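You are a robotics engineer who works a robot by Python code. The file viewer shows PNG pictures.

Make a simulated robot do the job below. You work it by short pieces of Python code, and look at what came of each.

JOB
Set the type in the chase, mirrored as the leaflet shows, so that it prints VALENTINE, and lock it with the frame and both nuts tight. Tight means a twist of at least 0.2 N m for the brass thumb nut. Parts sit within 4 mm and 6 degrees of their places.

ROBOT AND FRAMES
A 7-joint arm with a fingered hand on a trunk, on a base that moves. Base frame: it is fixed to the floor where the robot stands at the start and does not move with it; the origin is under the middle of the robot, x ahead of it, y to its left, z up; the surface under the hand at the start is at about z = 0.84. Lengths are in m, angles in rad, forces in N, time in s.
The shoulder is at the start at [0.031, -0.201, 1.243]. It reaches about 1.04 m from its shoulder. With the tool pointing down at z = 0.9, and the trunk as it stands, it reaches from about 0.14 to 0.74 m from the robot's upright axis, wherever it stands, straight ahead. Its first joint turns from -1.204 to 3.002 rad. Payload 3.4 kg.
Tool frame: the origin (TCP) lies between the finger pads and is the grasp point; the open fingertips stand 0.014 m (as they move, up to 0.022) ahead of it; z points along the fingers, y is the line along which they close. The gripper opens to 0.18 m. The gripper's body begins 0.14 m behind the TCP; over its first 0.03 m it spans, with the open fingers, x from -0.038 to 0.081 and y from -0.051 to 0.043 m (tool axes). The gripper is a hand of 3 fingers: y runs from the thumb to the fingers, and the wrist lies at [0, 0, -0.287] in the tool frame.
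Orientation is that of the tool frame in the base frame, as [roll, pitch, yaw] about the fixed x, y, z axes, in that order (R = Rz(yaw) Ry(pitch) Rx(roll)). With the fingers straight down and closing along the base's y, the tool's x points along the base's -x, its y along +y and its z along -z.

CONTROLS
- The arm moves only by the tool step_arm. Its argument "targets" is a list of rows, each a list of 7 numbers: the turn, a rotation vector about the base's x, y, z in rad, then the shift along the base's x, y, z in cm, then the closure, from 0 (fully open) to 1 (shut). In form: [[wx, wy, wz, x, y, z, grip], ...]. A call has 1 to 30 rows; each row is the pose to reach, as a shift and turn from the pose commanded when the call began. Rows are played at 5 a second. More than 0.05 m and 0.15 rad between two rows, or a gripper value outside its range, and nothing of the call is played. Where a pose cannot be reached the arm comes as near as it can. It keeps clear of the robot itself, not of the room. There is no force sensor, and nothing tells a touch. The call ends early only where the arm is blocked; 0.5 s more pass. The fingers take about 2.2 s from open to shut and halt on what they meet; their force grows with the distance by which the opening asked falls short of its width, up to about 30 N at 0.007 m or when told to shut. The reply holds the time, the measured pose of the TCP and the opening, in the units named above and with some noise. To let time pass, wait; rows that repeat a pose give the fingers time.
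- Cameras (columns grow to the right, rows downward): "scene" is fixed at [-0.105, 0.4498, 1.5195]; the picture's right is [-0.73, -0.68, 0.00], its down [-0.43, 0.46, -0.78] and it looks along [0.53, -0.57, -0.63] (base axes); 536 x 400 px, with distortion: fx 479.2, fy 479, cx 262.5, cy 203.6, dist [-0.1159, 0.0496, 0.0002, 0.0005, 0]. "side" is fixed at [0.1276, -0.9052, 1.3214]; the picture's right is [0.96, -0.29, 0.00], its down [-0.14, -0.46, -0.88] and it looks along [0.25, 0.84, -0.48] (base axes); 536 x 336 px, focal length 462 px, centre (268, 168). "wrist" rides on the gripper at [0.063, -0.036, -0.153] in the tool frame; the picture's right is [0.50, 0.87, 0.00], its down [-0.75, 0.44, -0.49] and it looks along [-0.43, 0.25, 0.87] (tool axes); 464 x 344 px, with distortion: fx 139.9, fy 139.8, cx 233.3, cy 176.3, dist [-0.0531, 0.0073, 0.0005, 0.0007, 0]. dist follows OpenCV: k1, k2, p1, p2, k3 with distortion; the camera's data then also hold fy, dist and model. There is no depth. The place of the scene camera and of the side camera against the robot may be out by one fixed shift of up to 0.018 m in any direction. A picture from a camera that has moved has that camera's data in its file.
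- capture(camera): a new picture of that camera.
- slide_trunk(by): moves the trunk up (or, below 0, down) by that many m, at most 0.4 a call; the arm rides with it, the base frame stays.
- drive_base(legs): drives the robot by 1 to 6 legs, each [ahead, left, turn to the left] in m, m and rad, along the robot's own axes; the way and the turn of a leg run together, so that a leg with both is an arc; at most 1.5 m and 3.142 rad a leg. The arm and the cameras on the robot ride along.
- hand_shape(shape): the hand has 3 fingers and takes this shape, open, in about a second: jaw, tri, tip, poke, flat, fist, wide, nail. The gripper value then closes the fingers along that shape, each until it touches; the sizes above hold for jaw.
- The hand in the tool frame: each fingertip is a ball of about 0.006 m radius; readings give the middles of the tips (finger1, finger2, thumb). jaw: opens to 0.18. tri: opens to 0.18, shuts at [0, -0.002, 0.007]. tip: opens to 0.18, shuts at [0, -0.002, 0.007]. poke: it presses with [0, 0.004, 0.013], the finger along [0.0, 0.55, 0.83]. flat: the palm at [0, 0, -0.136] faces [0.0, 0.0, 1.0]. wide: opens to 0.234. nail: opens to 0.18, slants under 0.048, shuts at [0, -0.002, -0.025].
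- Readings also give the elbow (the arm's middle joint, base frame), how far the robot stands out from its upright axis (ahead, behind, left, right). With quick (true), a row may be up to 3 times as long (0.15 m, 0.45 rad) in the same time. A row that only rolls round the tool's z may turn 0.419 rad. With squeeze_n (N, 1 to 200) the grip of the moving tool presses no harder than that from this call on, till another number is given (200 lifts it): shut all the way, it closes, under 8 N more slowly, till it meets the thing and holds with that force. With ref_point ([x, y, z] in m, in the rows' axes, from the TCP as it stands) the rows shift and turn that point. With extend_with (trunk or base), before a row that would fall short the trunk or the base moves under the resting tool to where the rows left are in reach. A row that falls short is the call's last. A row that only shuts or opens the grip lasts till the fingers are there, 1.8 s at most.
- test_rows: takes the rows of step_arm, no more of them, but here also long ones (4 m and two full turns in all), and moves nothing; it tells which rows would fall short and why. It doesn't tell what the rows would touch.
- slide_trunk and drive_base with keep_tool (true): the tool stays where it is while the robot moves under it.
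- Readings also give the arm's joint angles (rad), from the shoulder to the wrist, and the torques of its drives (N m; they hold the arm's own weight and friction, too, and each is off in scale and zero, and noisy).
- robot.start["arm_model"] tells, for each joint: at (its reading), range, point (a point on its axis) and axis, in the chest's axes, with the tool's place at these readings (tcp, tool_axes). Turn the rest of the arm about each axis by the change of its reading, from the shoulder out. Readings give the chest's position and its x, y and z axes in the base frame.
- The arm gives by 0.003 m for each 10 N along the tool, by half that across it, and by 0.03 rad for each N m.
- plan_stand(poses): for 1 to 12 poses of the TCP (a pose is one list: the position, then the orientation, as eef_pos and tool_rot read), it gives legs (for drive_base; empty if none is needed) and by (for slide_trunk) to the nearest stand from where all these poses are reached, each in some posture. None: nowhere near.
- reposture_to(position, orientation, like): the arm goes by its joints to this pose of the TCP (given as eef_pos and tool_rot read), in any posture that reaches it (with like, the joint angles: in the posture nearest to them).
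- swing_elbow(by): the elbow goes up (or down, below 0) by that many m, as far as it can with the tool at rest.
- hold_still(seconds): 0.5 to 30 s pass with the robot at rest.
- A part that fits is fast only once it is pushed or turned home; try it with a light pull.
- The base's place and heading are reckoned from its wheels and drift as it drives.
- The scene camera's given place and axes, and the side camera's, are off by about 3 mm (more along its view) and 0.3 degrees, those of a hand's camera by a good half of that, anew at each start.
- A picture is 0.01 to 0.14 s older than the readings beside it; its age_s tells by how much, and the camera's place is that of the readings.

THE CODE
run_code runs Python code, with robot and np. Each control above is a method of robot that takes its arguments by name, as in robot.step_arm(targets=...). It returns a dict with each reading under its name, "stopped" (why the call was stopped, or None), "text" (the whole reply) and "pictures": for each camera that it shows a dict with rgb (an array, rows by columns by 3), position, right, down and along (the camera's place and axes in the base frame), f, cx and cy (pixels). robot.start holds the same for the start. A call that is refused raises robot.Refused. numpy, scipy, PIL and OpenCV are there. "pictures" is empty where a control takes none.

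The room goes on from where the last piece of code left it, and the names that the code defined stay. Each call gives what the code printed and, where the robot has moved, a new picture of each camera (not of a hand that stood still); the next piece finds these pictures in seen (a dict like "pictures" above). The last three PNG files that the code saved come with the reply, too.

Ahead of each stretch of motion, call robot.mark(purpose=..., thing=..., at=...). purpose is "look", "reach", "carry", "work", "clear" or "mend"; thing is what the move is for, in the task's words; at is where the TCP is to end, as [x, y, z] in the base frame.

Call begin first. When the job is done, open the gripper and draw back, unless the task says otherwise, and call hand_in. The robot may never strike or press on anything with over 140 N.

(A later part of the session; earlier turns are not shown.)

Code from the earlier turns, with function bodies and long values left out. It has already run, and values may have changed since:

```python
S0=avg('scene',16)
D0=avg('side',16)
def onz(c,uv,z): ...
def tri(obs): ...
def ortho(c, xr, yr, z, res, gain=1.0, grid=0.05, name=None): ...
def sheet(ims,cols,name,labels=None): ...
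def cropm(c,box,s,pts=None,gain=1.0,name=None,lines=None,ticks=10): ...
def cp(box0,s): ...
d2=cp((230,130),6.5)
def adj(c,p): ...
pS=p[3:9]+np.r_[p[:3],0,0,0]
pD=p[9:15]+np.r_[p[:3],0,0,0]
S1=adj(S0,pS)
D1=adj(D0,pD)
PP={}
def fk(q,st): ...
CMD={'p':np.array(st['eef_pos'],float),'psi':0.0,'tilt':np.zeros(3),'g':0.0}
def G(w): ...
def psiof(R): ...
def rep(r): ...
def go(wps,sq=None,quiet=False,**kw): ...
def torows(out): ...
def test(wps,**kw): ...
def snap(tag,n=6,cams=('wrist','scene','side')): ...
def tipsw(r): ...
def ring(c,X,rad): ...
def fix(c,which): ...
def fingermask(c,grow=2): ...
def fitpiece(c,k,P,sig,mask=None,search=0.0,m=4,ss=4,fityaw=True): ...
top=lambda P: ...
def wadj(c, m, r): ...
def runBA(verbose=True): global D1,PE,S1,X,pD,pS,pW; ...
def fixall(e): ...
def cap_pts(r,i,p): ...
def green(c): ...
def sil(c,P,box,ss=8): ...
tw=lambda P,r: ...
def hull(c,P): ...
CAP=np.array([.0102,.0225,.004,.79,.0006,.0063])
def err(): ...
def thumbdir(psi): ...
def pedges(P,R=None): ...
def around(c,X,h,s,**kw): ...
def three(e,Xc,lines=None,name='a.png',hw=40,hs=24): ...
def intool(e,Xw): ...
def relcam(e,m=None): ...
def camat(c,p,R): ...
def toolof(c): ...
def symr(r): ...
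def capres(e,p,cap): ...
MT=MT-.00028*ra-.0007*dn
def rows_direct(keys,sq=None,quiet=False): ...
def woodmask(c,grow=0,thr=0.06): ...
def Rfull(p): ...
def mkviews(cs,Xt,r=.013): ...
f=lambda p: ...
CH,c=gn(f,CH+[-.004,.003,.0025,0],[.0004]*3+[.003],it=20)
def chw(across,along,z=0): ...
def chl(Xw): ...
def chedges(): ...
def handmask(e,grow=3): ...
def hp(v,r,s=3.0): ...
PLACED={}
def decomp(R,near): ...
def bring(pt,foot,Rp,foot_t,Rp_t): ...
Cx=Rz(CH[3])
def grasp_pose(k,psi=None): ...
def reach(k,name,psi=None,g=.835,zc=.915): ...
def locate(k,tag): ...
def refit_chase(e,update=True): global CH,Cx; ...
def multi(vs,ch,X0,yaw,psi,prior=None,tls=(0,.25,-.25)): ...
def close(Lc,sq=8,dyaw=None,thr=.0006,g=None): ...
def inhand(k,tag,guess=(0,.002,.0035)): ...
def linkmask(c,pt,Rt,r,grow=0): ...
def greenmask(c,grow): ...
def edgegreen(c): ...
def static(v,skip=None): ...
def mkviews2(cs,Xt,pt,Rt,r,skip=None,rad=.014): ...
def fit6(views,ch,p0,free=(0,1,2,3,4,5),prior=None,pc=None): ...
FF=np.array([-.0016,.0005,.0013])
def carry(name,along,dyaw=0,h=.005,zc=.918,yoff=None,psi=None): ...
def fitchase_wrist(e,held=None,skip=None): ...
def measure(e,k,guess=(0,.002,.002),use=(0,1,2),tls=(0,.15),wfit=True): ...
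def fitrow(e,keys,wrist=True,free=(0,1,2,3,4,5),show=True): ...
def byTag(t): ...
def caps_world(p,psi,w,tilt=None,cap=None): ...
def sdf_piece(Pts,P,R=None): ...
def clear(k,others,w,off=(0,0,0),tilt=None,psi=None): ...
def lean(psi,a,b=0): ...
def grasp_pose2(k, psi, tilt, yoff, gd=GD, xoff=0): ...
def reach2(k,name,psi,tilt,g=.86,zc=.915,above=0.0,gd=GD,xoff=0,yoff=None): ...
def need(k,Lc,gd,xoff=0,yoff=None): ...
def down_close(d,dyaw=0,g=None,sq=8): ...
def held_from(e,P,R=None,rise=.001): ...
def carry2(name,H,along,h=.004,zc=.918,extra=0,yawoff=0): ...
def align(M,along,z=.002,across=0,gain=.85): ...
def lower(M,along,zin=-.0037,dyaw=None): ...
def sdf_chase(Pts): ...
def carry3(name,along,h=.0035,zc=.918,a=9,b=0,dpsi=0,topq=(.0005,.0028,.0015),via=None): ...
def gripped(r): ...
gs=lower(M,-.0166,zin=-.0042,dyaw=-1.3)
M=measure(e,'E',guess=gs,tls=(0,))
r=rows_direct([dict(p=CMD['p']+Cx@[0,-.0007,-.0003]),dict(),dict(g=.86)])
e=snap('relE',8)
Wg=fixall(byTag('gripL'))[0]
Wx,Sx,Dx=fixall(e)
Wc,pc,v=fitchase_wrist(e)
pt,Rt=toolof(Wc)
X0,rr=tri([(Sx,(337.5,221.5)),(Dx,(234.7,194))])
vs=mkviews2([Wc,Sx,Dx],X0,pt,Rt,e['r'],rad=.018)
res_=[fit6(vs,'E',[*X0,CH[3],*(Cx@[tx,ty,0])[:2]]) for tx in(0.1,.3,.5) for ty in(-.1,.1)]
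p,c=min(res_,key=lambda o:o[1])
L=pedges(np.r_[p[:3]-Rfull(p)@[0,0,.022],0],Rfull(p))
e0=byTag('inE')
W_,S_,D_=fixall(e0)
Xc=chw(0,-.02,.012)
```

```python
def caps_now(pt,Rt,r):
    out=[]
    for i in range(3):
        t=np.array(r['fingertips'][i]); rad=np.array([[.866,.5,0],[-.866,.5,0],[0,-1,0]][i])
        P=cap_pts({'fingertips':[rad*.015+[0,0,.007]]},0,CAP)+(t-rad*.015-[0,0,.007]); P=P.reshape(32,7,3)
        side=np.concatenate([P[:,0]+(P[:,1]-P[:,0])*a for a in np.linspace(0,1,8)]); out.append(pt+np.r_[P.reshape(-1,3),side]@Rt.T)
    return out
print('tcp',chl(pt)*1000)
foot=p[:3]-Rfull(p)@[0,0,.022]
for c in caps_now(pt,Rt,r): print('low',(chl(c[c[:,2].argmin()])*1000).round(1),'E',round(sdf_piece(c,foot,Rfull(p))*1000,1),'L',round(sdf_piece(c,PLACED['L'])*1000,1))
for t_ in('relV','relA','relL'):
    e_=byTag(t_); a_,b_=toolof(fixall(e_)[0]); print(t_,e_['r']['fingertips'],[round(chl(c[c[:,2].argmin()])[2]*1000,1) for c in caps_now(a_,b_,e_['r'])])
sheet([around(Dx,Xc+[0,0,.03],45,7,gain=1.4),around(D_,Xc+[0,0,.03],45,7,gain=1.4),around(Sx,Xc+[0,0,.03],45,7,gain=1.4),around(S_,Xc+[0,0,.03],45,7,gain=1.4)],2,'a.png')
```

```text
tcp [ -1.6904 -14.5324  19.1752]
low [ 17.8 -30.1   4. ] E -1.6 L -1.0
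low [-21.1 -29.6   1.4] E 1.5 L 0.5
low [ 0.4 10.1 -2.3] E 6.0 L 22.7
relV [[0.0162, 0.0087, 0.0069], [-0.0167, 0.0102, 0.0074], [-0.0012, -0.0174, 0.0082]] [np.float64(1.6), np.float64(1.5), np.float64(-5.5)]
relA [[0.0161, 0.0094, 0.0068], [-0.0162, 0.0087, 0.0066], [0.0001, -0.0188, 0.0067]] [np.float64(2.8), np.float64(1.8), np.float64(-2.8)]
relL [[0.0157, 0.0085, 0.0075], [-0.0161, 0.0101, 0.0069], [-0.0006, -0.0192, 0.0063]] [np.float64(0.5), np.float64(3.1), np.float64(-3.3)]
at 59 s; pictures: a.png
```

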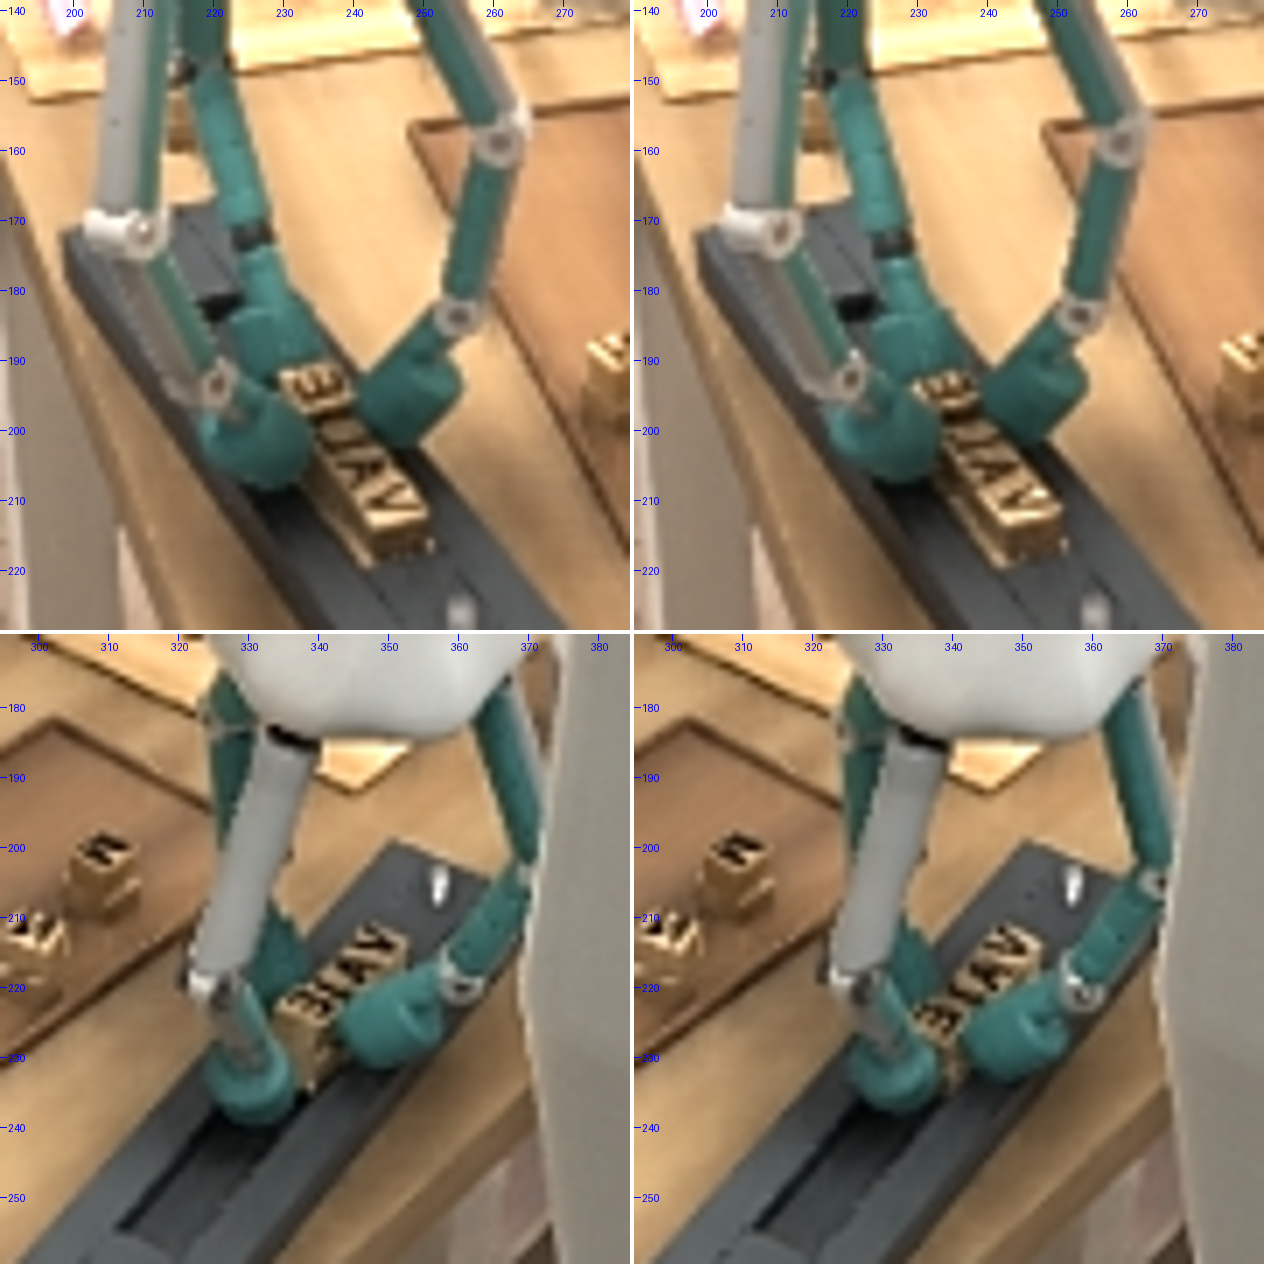

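```python
robot.mark(purpose='mend',thing='type E',at=(CMD['p']+FF+[0,0,.0025]).tolist())
r=rows_direct([dict(p=CMD['p']+[0,0,.0013]),dict(p=CMD['p']+[0,0,.0026]),dict()]); print(r['fingertips'])
e=snap('relE2',8); Wx,Sx,Dx=fixall(e)
sheet([around(Wx,Xc,22,12,gain=1.5),around(Sx,Xc,15,17,gain=1.7),around(Dx,Xc,15,17,gain=1.6)],3,'a.png')
```

```text
t 59.8 stopped None pos [0.274, -0.1851, 0.8816] err mm [-2.1 -0.1  2.2] rot err deg [-0.12  0.18 -0.  ] w 0.025 q [1.482, 1.002, -1.698, 2.496, -1.88, 1.578, -0.175]
[[0.0156, 0.01, 0.0067], [-0.0163, 0.01, 0.0075], [-0.0001, -0.0183, 0.0071]]
at 60 s; pictures: scene, wrist, side, a.png
```

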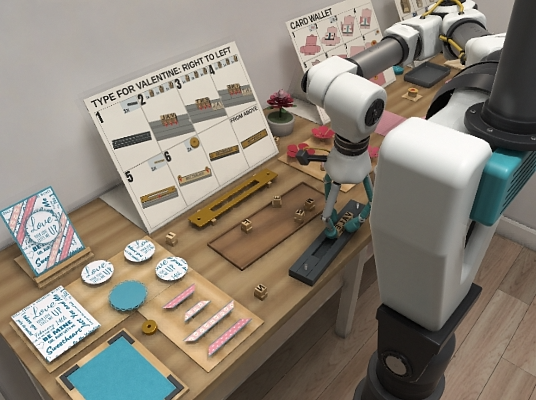

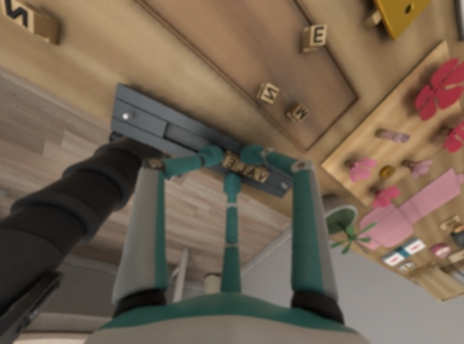

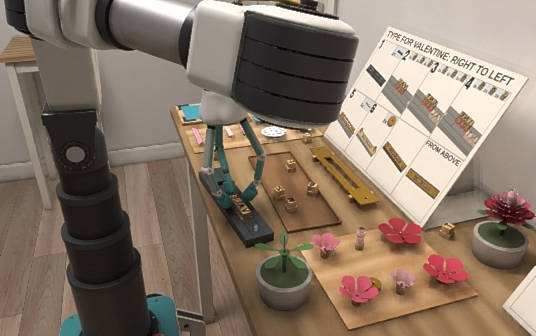

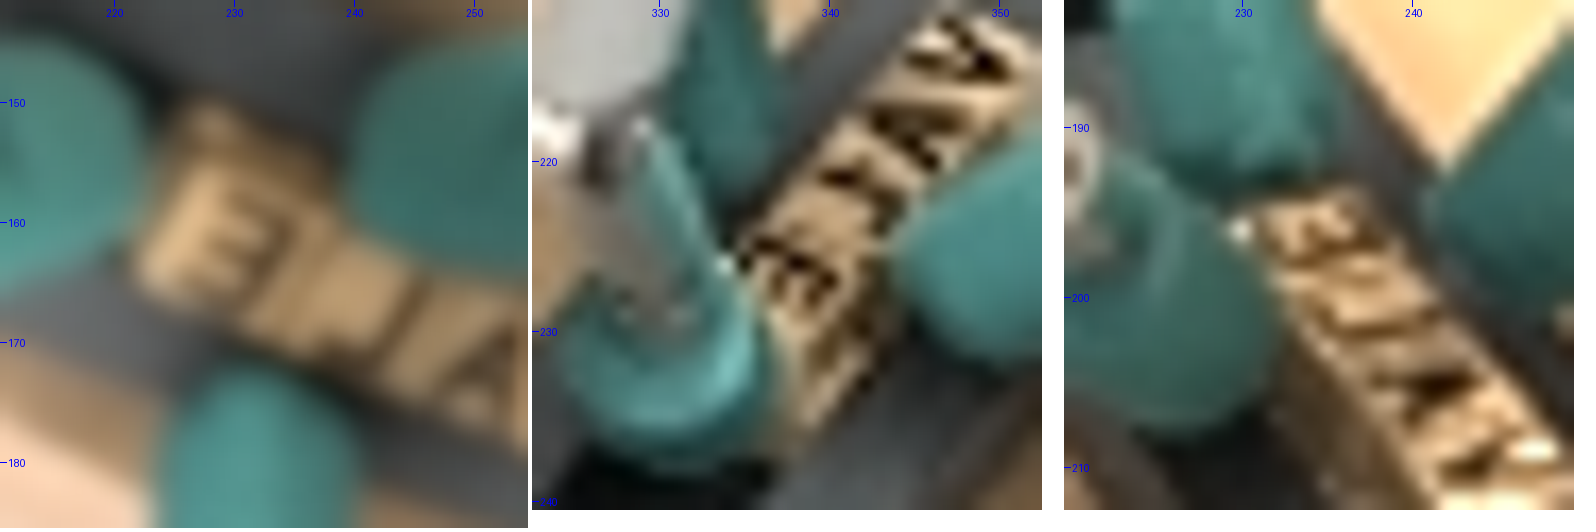

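```python
PLACED['E']=np.r_[chw(0,-.0135,-.0096),CH[3]]
fitrow(e,['E','L','A','V','E'])
```

```text
E top [ -0.  -15.5  12.8] foot [  0.  -14.8  -9.2] yaw -1.0 tilt [ 1.8 -0.2] 1.51
L top [ -0.1 -32.5  12.4] foot [ -0.3 -32.3  -9.7] yaw -0.6 tilt [0.3 0.5] 2.84
A top [  0.4 -48.3  12.6] foot [  0.9 -49.5  -9.4] yaw 1.8 tilt [-3.1 -1.3] 4.53
V top [  0.3 -64.4  12.4] foot [  1.1 -64.5  -9.7] yaw 0.6 tilt [-0.1 -2.1] 2.17
E top [ -0.  -15.5  12.8] foot [  0.2 -14.7  -9.3] yaw -0.6 tilt [ 2.1 -0.5] 1.72
at 60 s; pictures: a.png
```

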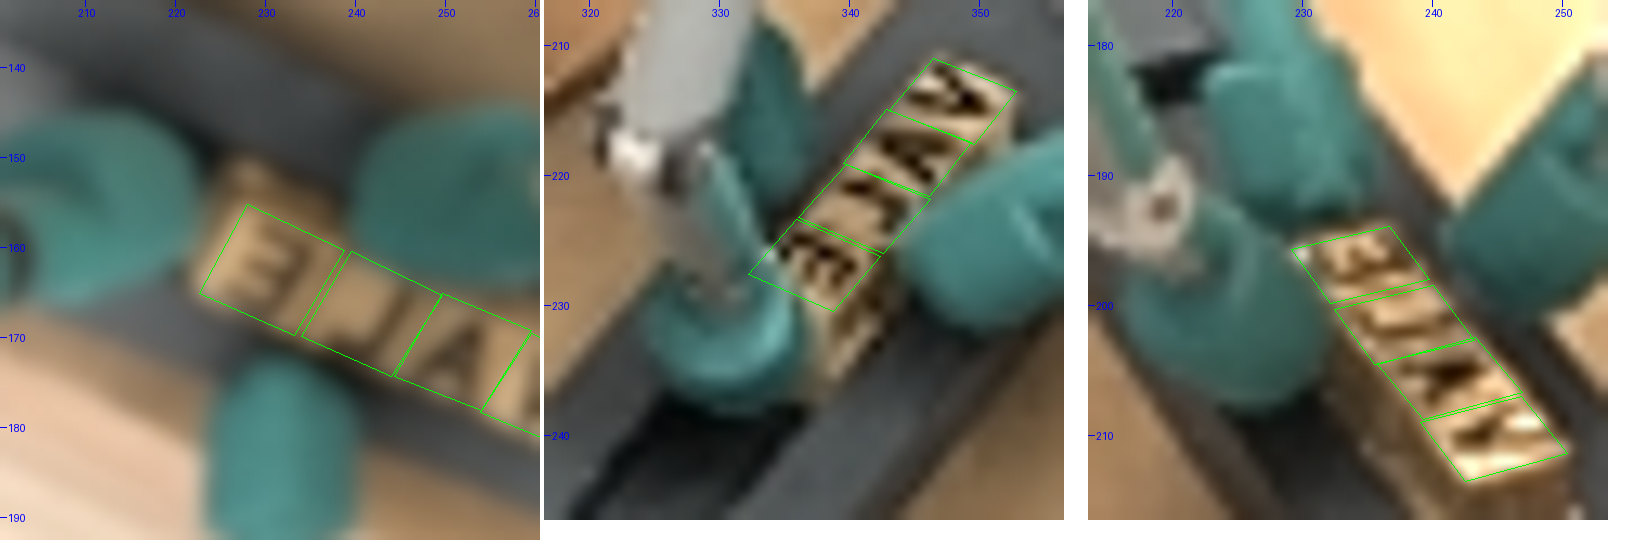

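```python
YOFF=.0032; GC=.941
PP['N'][3]=np.radians(3.0)
psi=183.0
tgt=reach2('N','type N',psi,[0,0,0],above=.008,gd=.0033); Lc=locate('N','overN'); d=need('N',Lc,.0033,0)
```

```text
t 62.8 stopped None pos [0.2824, 0.0393, 0.8737] err mm [-3.1  0.7  3.1] rot err deg [ 0.27 -0.04 -0.14] w 0.0254 q [1.424, 0.33, -1.641, 2.136, -1.791, 1.555, 0.194]
in tool [ 1.2  3.6 12.9] yaw off -2.2 (earlier estimate 0.2 ) vs map [-0.1 -0.1] read z 13.5 2.89
need [ 1.2 -0.3 -9.5]
at 63 s; pictures: scene, wrist, side, a.png
```

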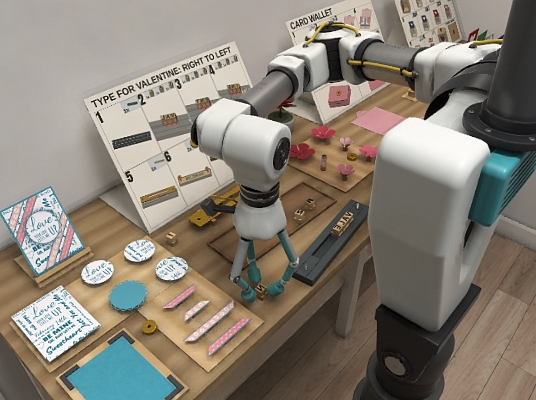

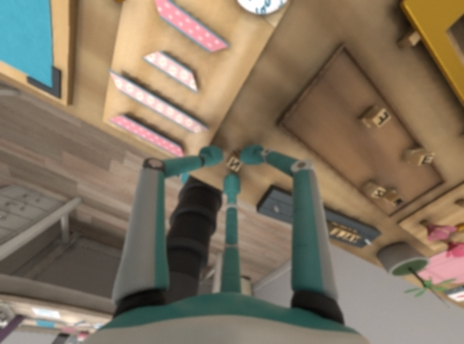

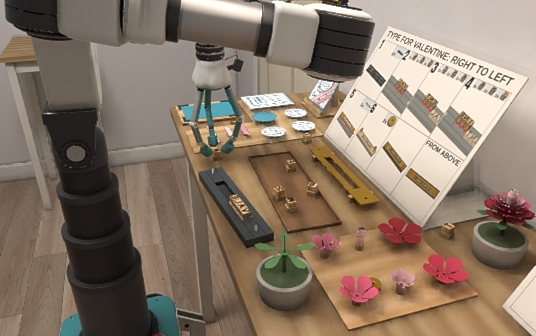

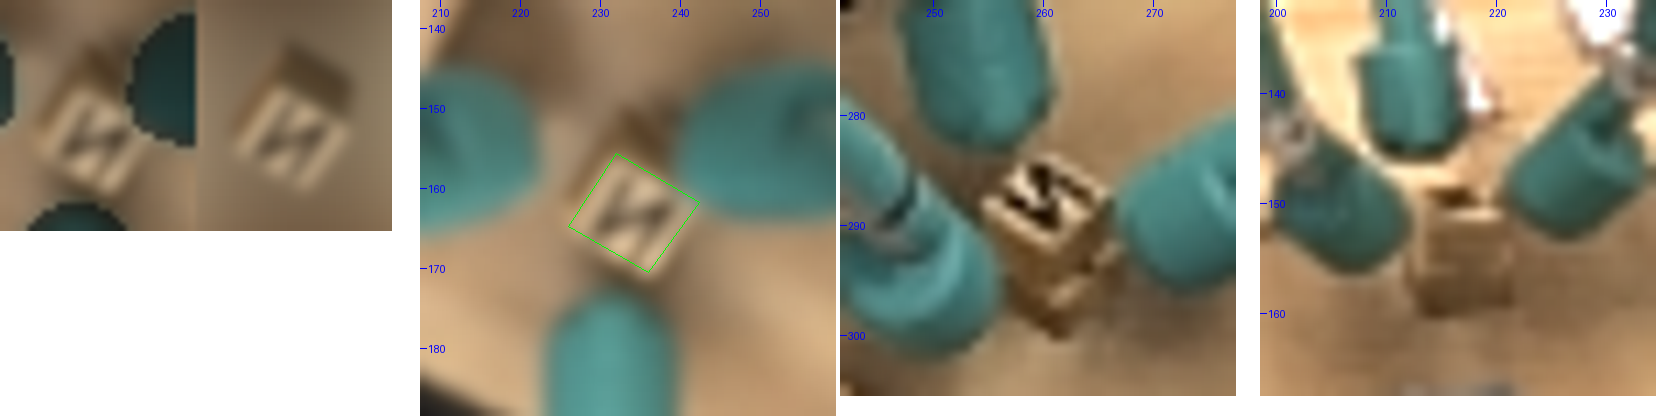

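```python
FF=np.array([-.0023,.0001,.0016])
r=down_close(d,dyaw=-1)
if gripped(r):
    gs=carry3('type N',.0005+.0032,h=.0045,a=8,b=-1,topq=(.0007,.003,.002)); e=snap('hoverN',8); M=measure(e,'N',guess=gs,tls=(0,))
```

```text
t 64.9 stopped None pos [0.2834, 0.0392, 0.8635] err mm [-3.3  0.8  2.4] rot err deg [ 0.26 -0.05  0.01] w 0.0157 q [1.407, 0.333, -1.655, 2.126, -1.813, 1.543, 0.199]
[[0.0118, 0.0046, 0.0054], [-0.0121, 0.0057, 0.0079], [0.0005, -0.0085, 0.0054]]
finger gap 23.9
t 68.2 stopped None pos [0.2735, -0.1636, 0.8843] err mm [ 0.7 -1.3  1.6] rot err deg [-0.06  0.01 -0.12] w 0.0143 q [1.501, 0.855, -1.707, 2.443, -1.817, 1.628, -0.11]
[[0.0123, 0.0044, 0.0067], [-0.0123, 0.0052, 0.0077], [-0.0006, -0.0076, 0.0045]]
camfix [ 0.9 -0.2  0.5  4.5] tcp [ 1.7  7.8 27.9] read [ 2.   5.1 28.1]
top [ 3.2  3.7 24.7] foot [2.7 7.4 3. ] yaw 5.0 tilt [9.5 1.3] 1.768 tool [1.5 3.6 3.8]
at 68 s; pictures: scene, wrist, side, b.png, a.png
```

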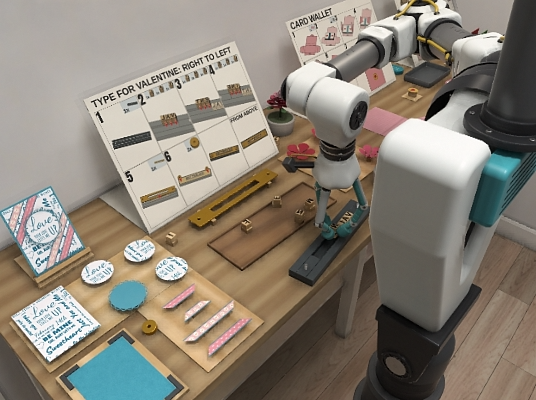

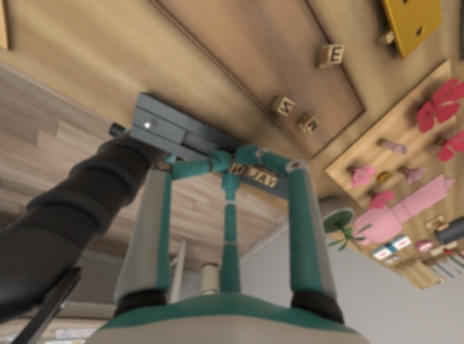

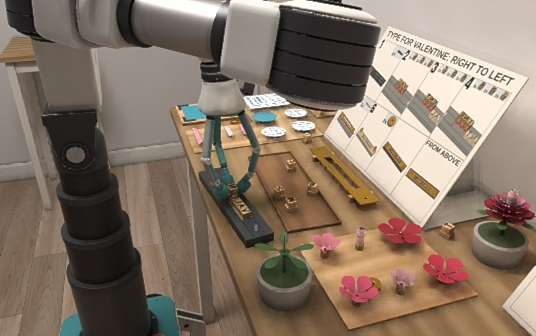

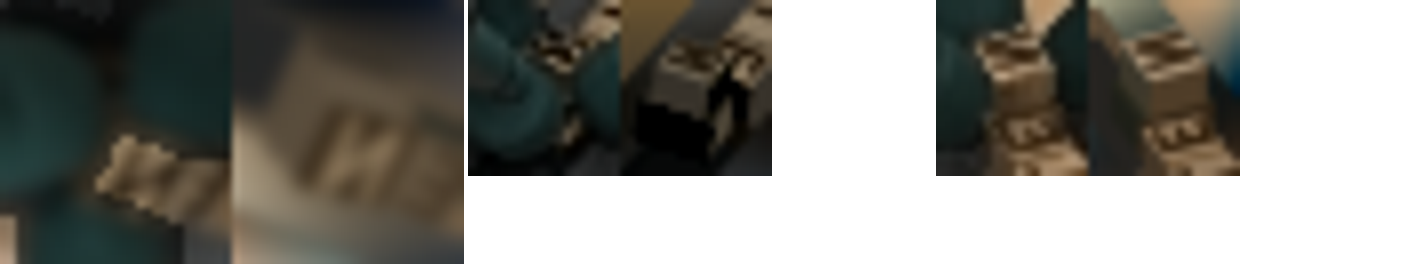

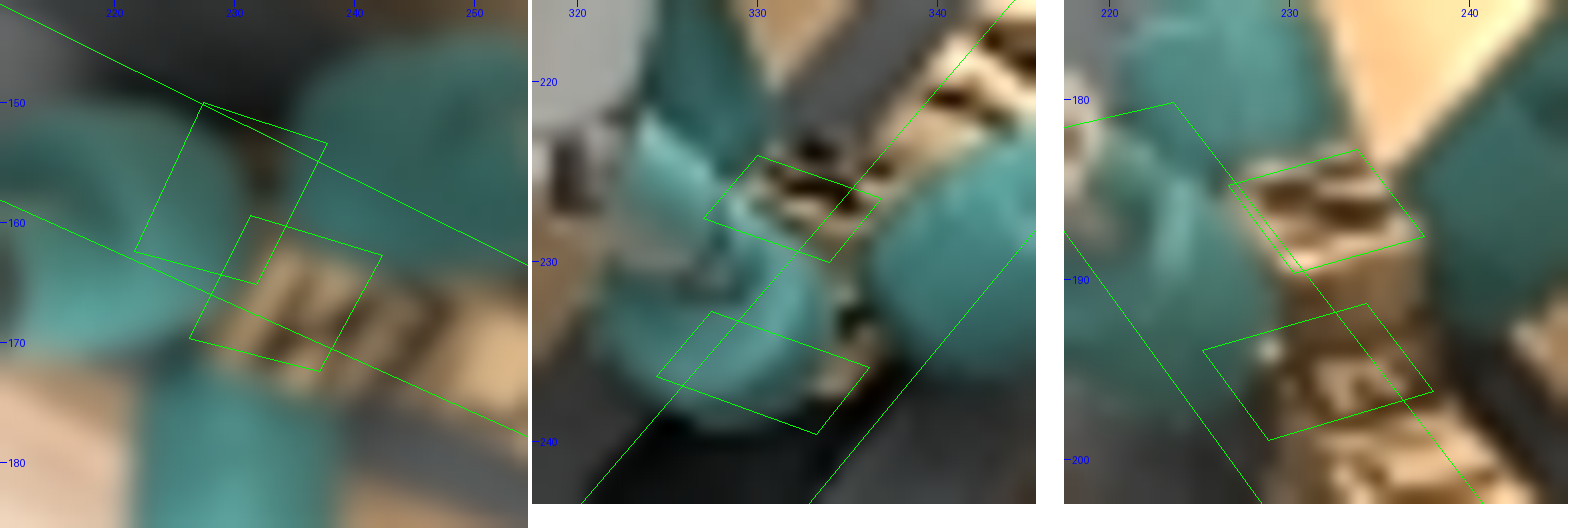

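```python
M=measure(e,'N',guess=(.0005,.0062,.001),tls=(.1,.25))
```

```text
camfix [ 1.  -0.3  0.5  4.6] tcp [ 1.7  7.8 27.9] read [ 2.   5.1 28.1]
top [ 1.7 -0.  27.1] foot [1.5 3.2 5.3] yaw 3.9 tilt [8.3 0.4] 1.41 tool [-0.1  7.6  1.9]
at 68 s; pictures: b.png, a.png
```

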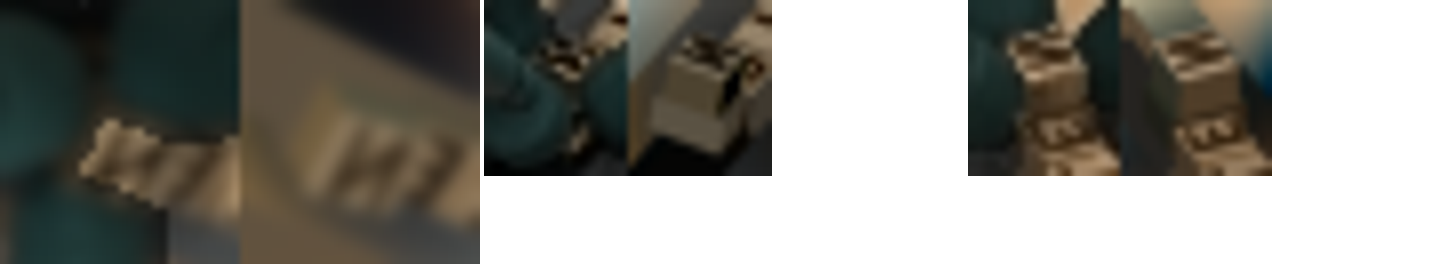

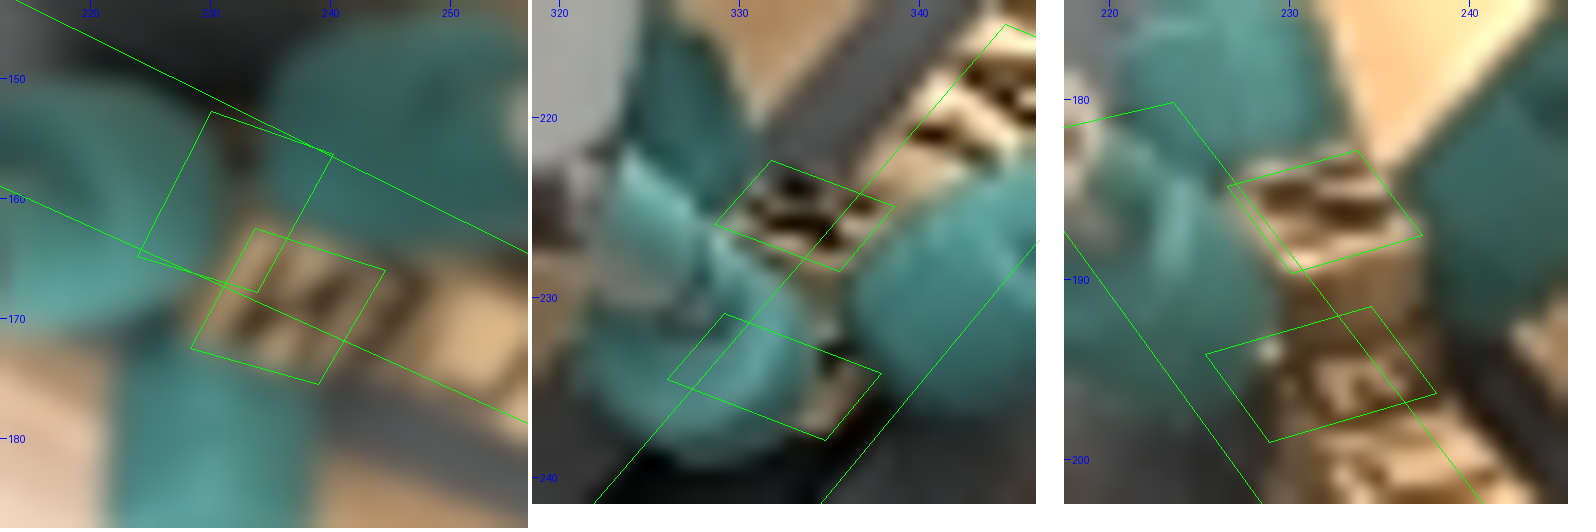

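```python
GC=.932; YOFF=.0027
gs=align(M,.0024,z=.0018,gain=.78); e=snap('hoverN2',8); M=measure(e,'N',guess=gs,tls=(0,))
```

```text
t 69.4 stopped None pos [0.2687, -0.1593, 0.8792] err mm [-2.5  0.7  0.6] rot err deg [ 0.1  -0.03  0.11] w 0.0143 q [1.485, 0.71, -1.733, 2.412, -1.824, 1.738, 0.056]
185.3 [-14.3  -2.6  -0. ] [[0.0123, 0.0044, 0.0067], [-0.0123, 0.0052, 0.0077], [0.0006, -0.0067, 0.0044]]
camfix [-0.7  1.2 -0.6  5.4] tcp [-1.1 11.  22.5] read [-2.1 10.1 23. ]
top [-0.4  3.6 22.7] foot [-0.   3.8  0.7] yaw -0.8 tilt [ 0.4 -1.1] 1.76 tool [1.  7.1 1.6]
at 69 s; pictures: scene, wrist, side, b.png, a.png
```

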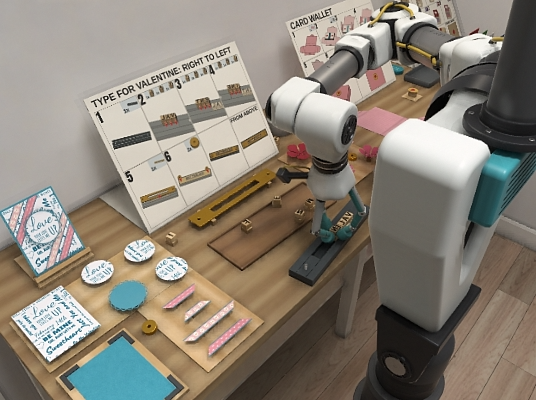

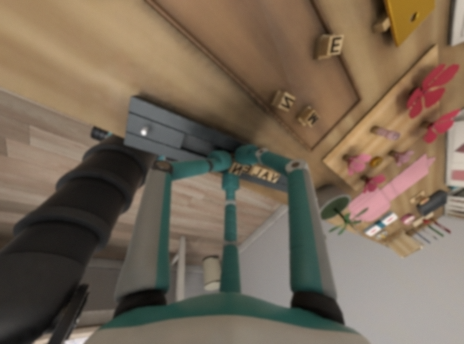

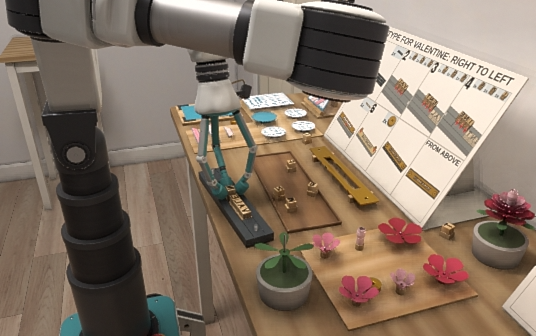

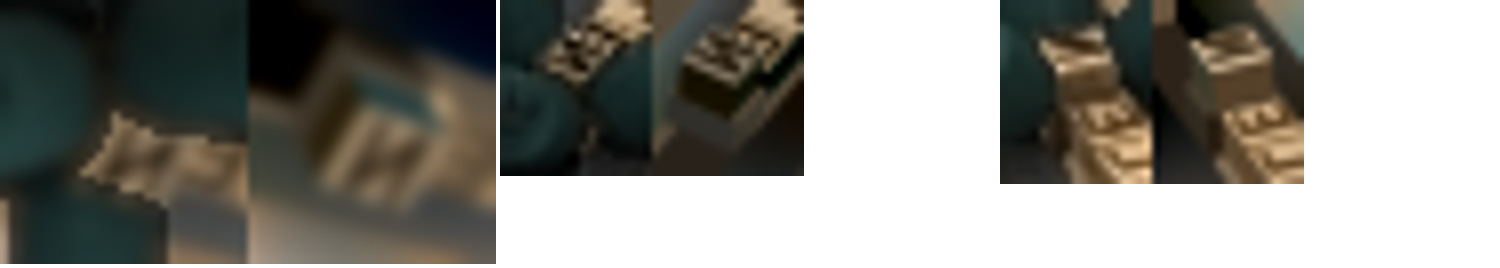

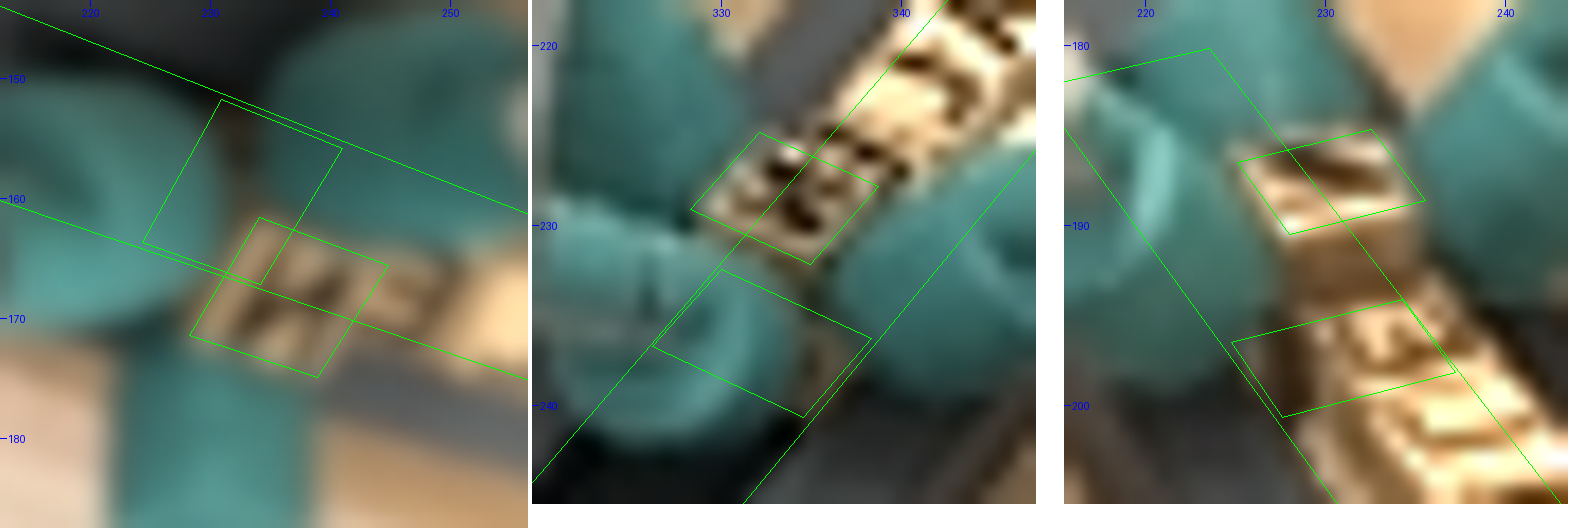

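```python
gs=lower(M,-.0008,zin=-.0037,dyaw=0); e=snap('inN',8); M=measure(e,'N',guess=gs,tls=(0,))
```

```text
t 70.9 stopped None pos [0.2708, -0.1635, 0.8758] err mm [-1.2  1.   1.5] rot err deg [ 0.16 -0.03  0.11] w 0.0139 q [1.48, 0.728, -1.74, 2.409, -1.84, 1.73, 0.038]
[[0.013, 0.0026, 0.0077], [-0.0123, 0.0052, 0.0077], [0.0006, -0.0067, 0.0044]]
camfix [ 0.1  1.  -0.8  0.7] tcp [-0.4  7.  18.1] read [-0.6  5.6 19.6]
top [ 0.2 -0.2 18.4] foot [ 0.   1.  -3.6] yaw 0.9 tilt [3.3 0.3] 2.195 tool [1.  7.  1.5]
at 71 s; pictures: scene, wrist, side, b.png, a.png
```

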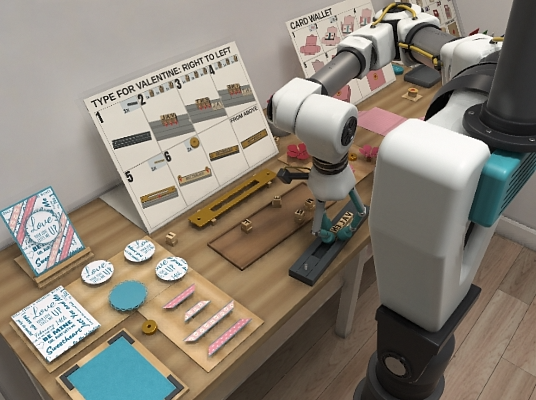

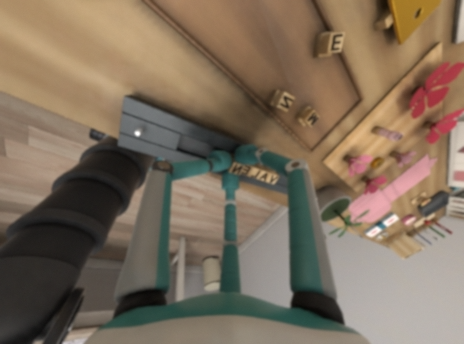

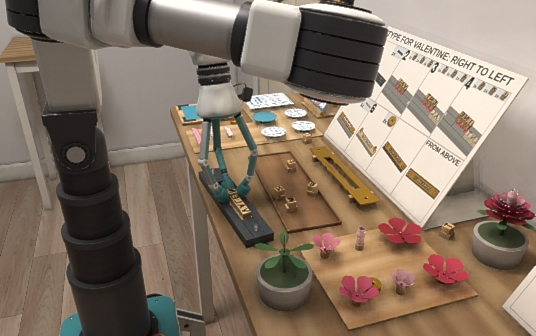

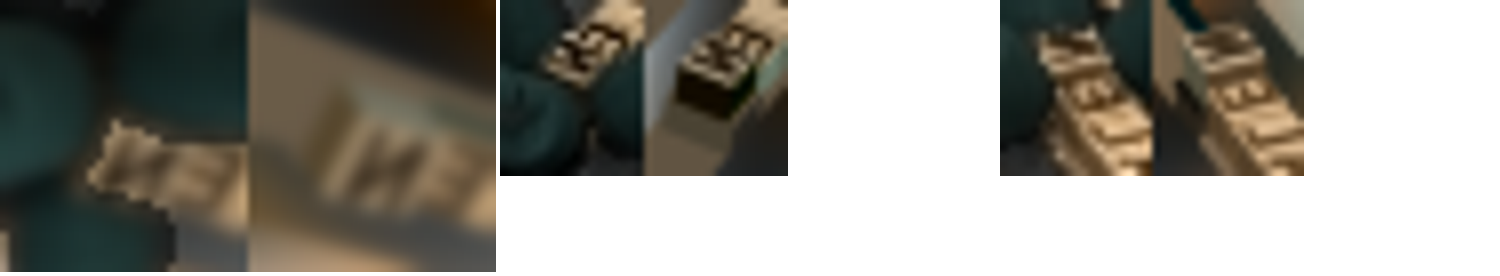

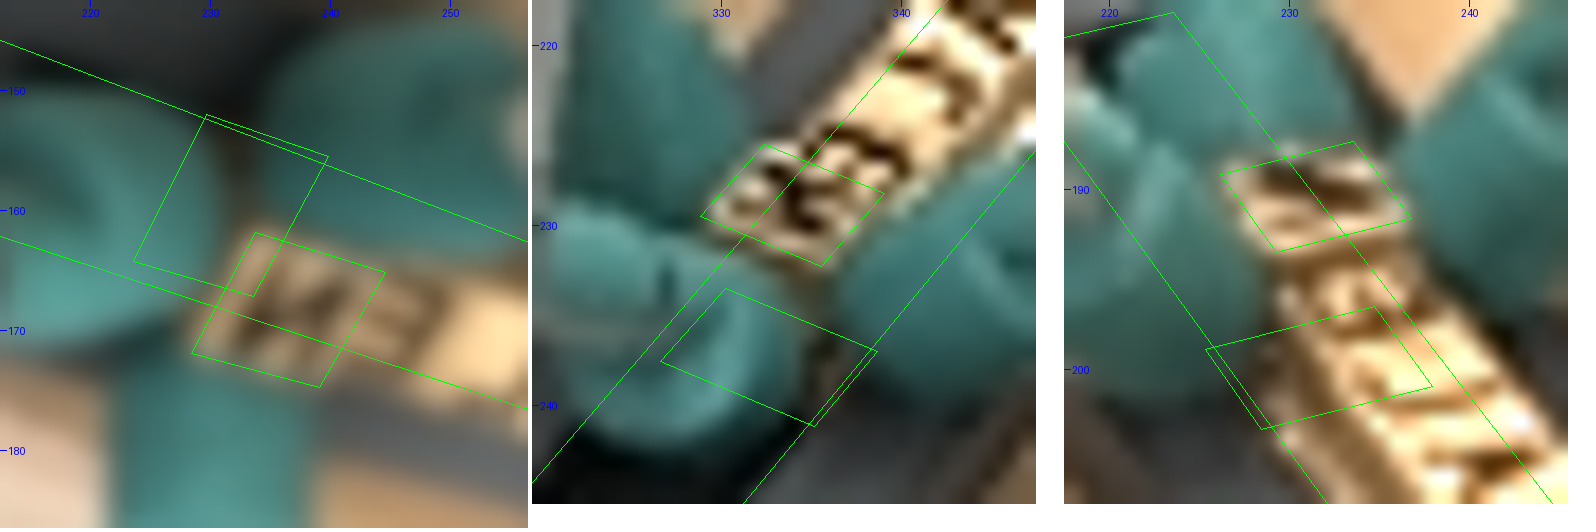

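```python
r=rows_direct([dict(g=.86)]); print(r['fingertips'])
PLACED['N']=np.r_[chw(0,-.0002,-.0096),CH[3]]
e=snap('relN',8); fitrow(e,['N','E','N'])
cropm(S0,(225,30,325,170),8,name='b.png',gain=1.25,pts=[top(PP['p5'])]); cropm(D0,(400,60,536,290),5.5,name='c.png',gain=1.15)
```

```text
t 72.4 stopped None pos [0.2711, -0.1637, 0.8759] err mm [-0.9  0.8  1.6] rot err deg [ 0.16 -0.03  0.11] w 0.0258 q [1.48, 0.728, -1.74, 2.409, -1.84, 1.73, 0.037]
[[0.0167, 0.0095, 0.007], [-0.0164, 0.0089, 0.0069], [0.0005, -0.0175, 0.0072]]
N top [ 0.2 -0.2 12.4] foot [ 0.1 -1.  -9.7] yaw -0.1 tilt [-2.2  0.2] 3.46
E top [  0.2 -16.8  12.8] foot [ -0.3 -15.4  -9.2] yaw 1.1 tilt [3.7 1.1] 5.07
N top [ 0.2 -0.1 12.3] foot [ 0.2 -0.7 -9.7] yaw 0.5 tilt [-1.7 -0. ] 2.79
at 72 s; pictures: scene, wrist, side, a.png, b.png, c.png
```

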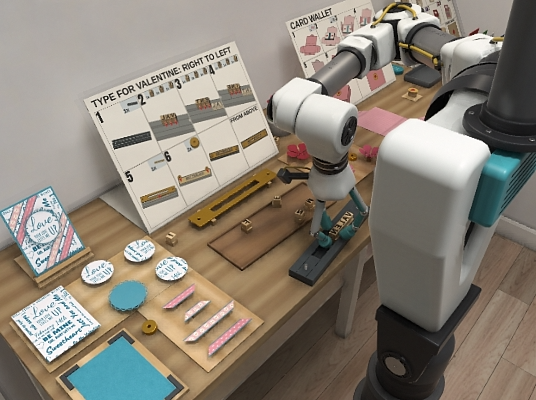

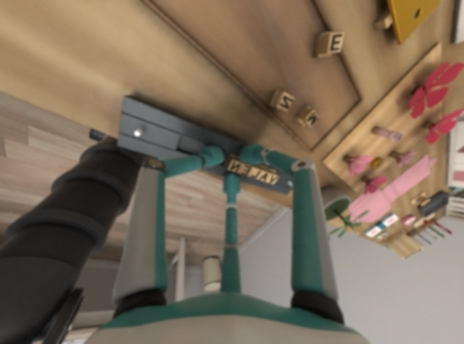

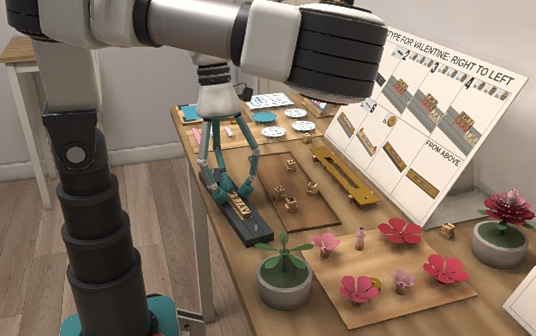

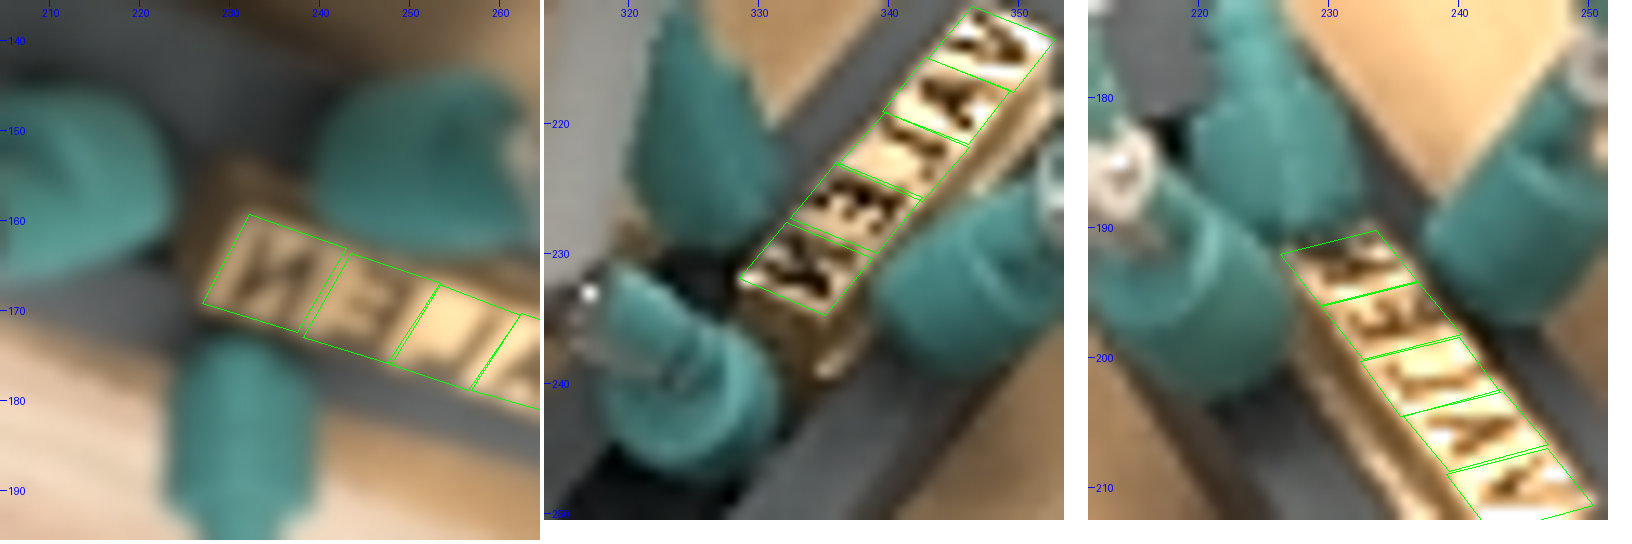

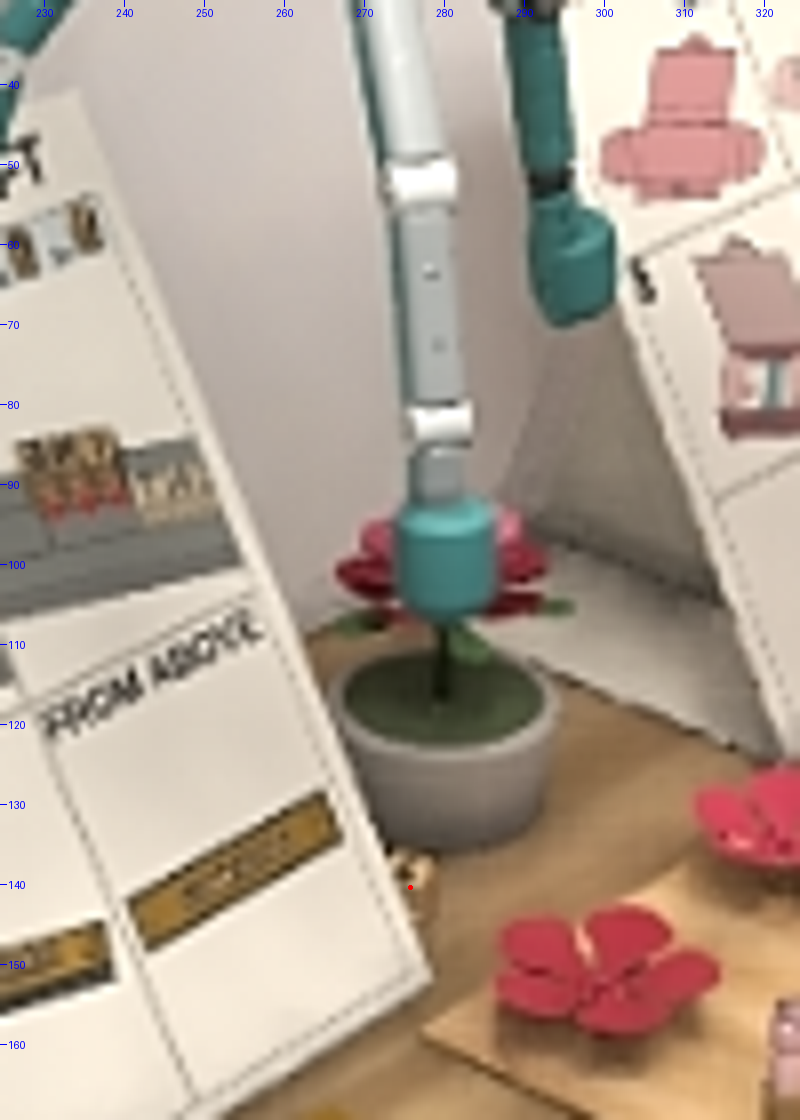

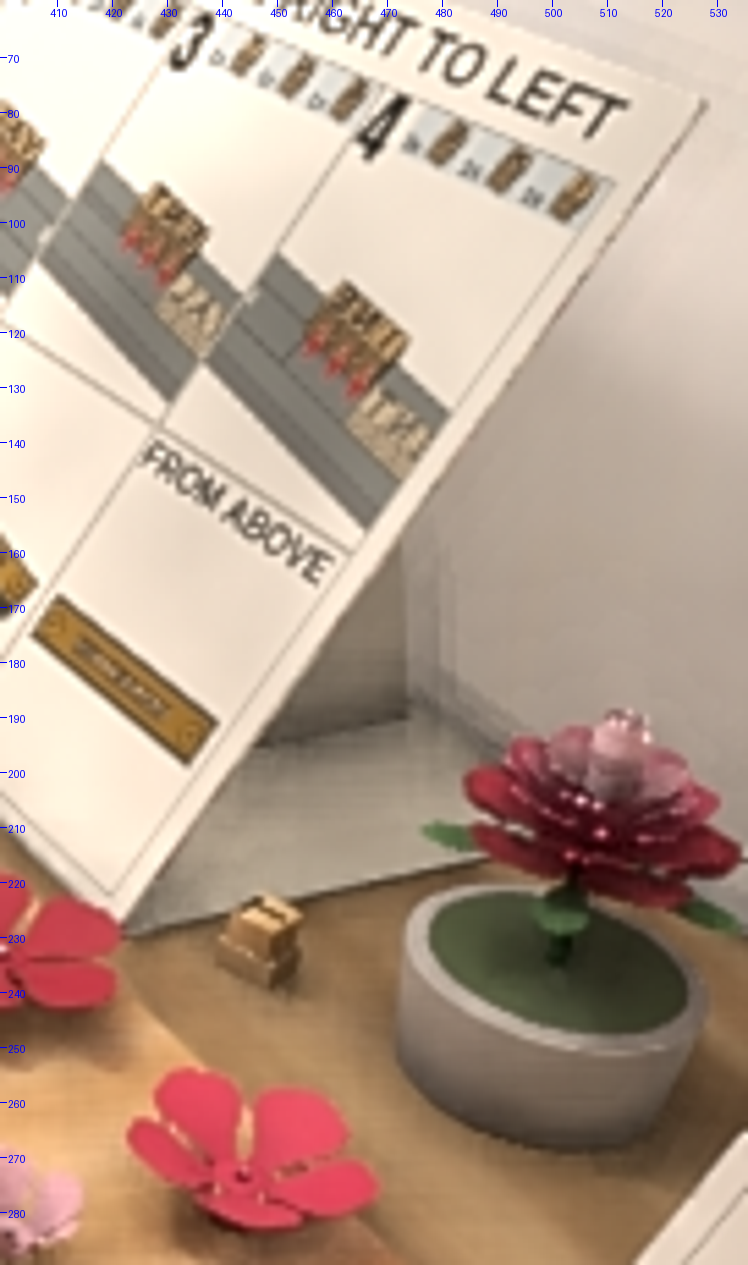

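```python
sb=cp((225,30),8); db=cp((400,60),5.5)
for n,a,b in(('leaf BR',sb(432,978),db(122,932)),('leaf TR',sb(78,88),db(707,100)),('stem',sb(441,700),db(555,965)),('leaf1',sb(330,628),db(422,832)),('red1',sb(580,990),d2(1108,675)),('red2',np.array([322.5,134.5]),db(243,1178))):
    print(n,*tri([(S1,a),(D1,b)]))
for uv in((250,915),(480,860)): print('base plate',onz(D1,db(*uv),.839))
Sn=adj(byTag('gripL')['scene'],pS); Dn=adj(byTag('gripL')['side'],pD)
def circ(x,y,z,r): return [[x+r*np.cos(t),y+r*np.sin(t),z] for t in np.linspace(0,6.2832,40)]
st_=tri([(S1,sb(441,700)),(D1,db(555,965))])[0]
L=[circ(st_[0],st_[1],st_[2],.040),circ(st_[0],st_[1],.8385,.040),circ(st_[0],st_[1],.945,.038),circ(st_[0],st_[1],.965,.01)]
sheet([cropm(Sn,(250,75,320,145),9,gain=1.3,lines=L),cropm(Dn,(466,180,536,275),7,gain=1.2,lines=L)],2,'a.png')
e_=byTag('atV'); Wx,Sx,Dx=fixall(e_); pt,Rt=toolof(Wx)
L=[[pt+Rt@[r_*np.cos(t),r_*np.sin(t),z] for t in np.linspace(0,6.2832,40)] for z,r_ in((-.14,.045),(-.17,.048),(-.2,.04),(-.24,.042))]
pts=[pt+Rt@MT]+[pt+Rt@(np.array(d_)*r_+[0,0,z]) for d_ in([.866,.5,0],[-.866,.5,0],[0,-1,0]) for r_,z in((.042,-.021),(.055,-.066),(.03,-.135))]
sheet([cropm(Sx,(200,100,320,300),5,gain=1.3,lines=L,pts=pts),cropm(Dx,(170,20,290,180),6,gain=1.2,lines=L,pts=pts)],2,'b.png')
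e_=byTag('relE2'); Wx,Sx,Dx=fixall(e_); pt,Rt=toolof(Wx)
L=[[pt+Rt@[r_*np.cos(t),r_*np.sin(t),z] for t in np.linspace(0,6.2832,40)] for z,r_ in((-.14,.045),(-.17,.048),(-.2,.04),(-.24,.042))]
pts=[pt+Rt@MT]+[pt+Rt@(np.array(d_)*r_+[0,0,z]) for d_ in([.866,.5,0],[-.866,.5,0],[0,-1,0]) for r_,z in((.042,-.021),(.055,-.066),(.03,-.135))]
sheet([cropm(Sx,(270,50,390,250),5,gain=1.3,lines=L,pts=pts),cropm(Dx,(170,50,290,210),6,gain=1.2,lines=L,pts=pts)],2,'c.png')
```

```text
leaf BR [ 0.5751 -0.3449  0.8426] [array([0.03, 0.05]), array([ 0.06, -0.06])]
leaf TR [ 0.724  -0.3419  1.1025] [array([-0.02, -0.07]), array([-0.06,  0.1 ])]
stem [ 0.6533 -0.4373  0.8783] [array([0.04, 0.08]), array([ 0.1 , -0.11])]
leaf1 [ 0.6507 -0.3891  0.9092] [array([2.91, 5.48]), array([ 6.66, -7.52])]
red1 [ 0.5232 -0.3575  0.8541] [array([0.24, 0.35]), array([ 0.46, -0.44])]
red2 [ 0.5285 -0.4704  0.8585] [array([0.18, 0.26]), array([ 0.41, -0.38])]
base plate [ 0.6234 -0.3452  0.839 ]
base plate [ 0.7167 -0.3411  0.839 ]
at 72 s; pictures: a.png, b.png, c.png
```

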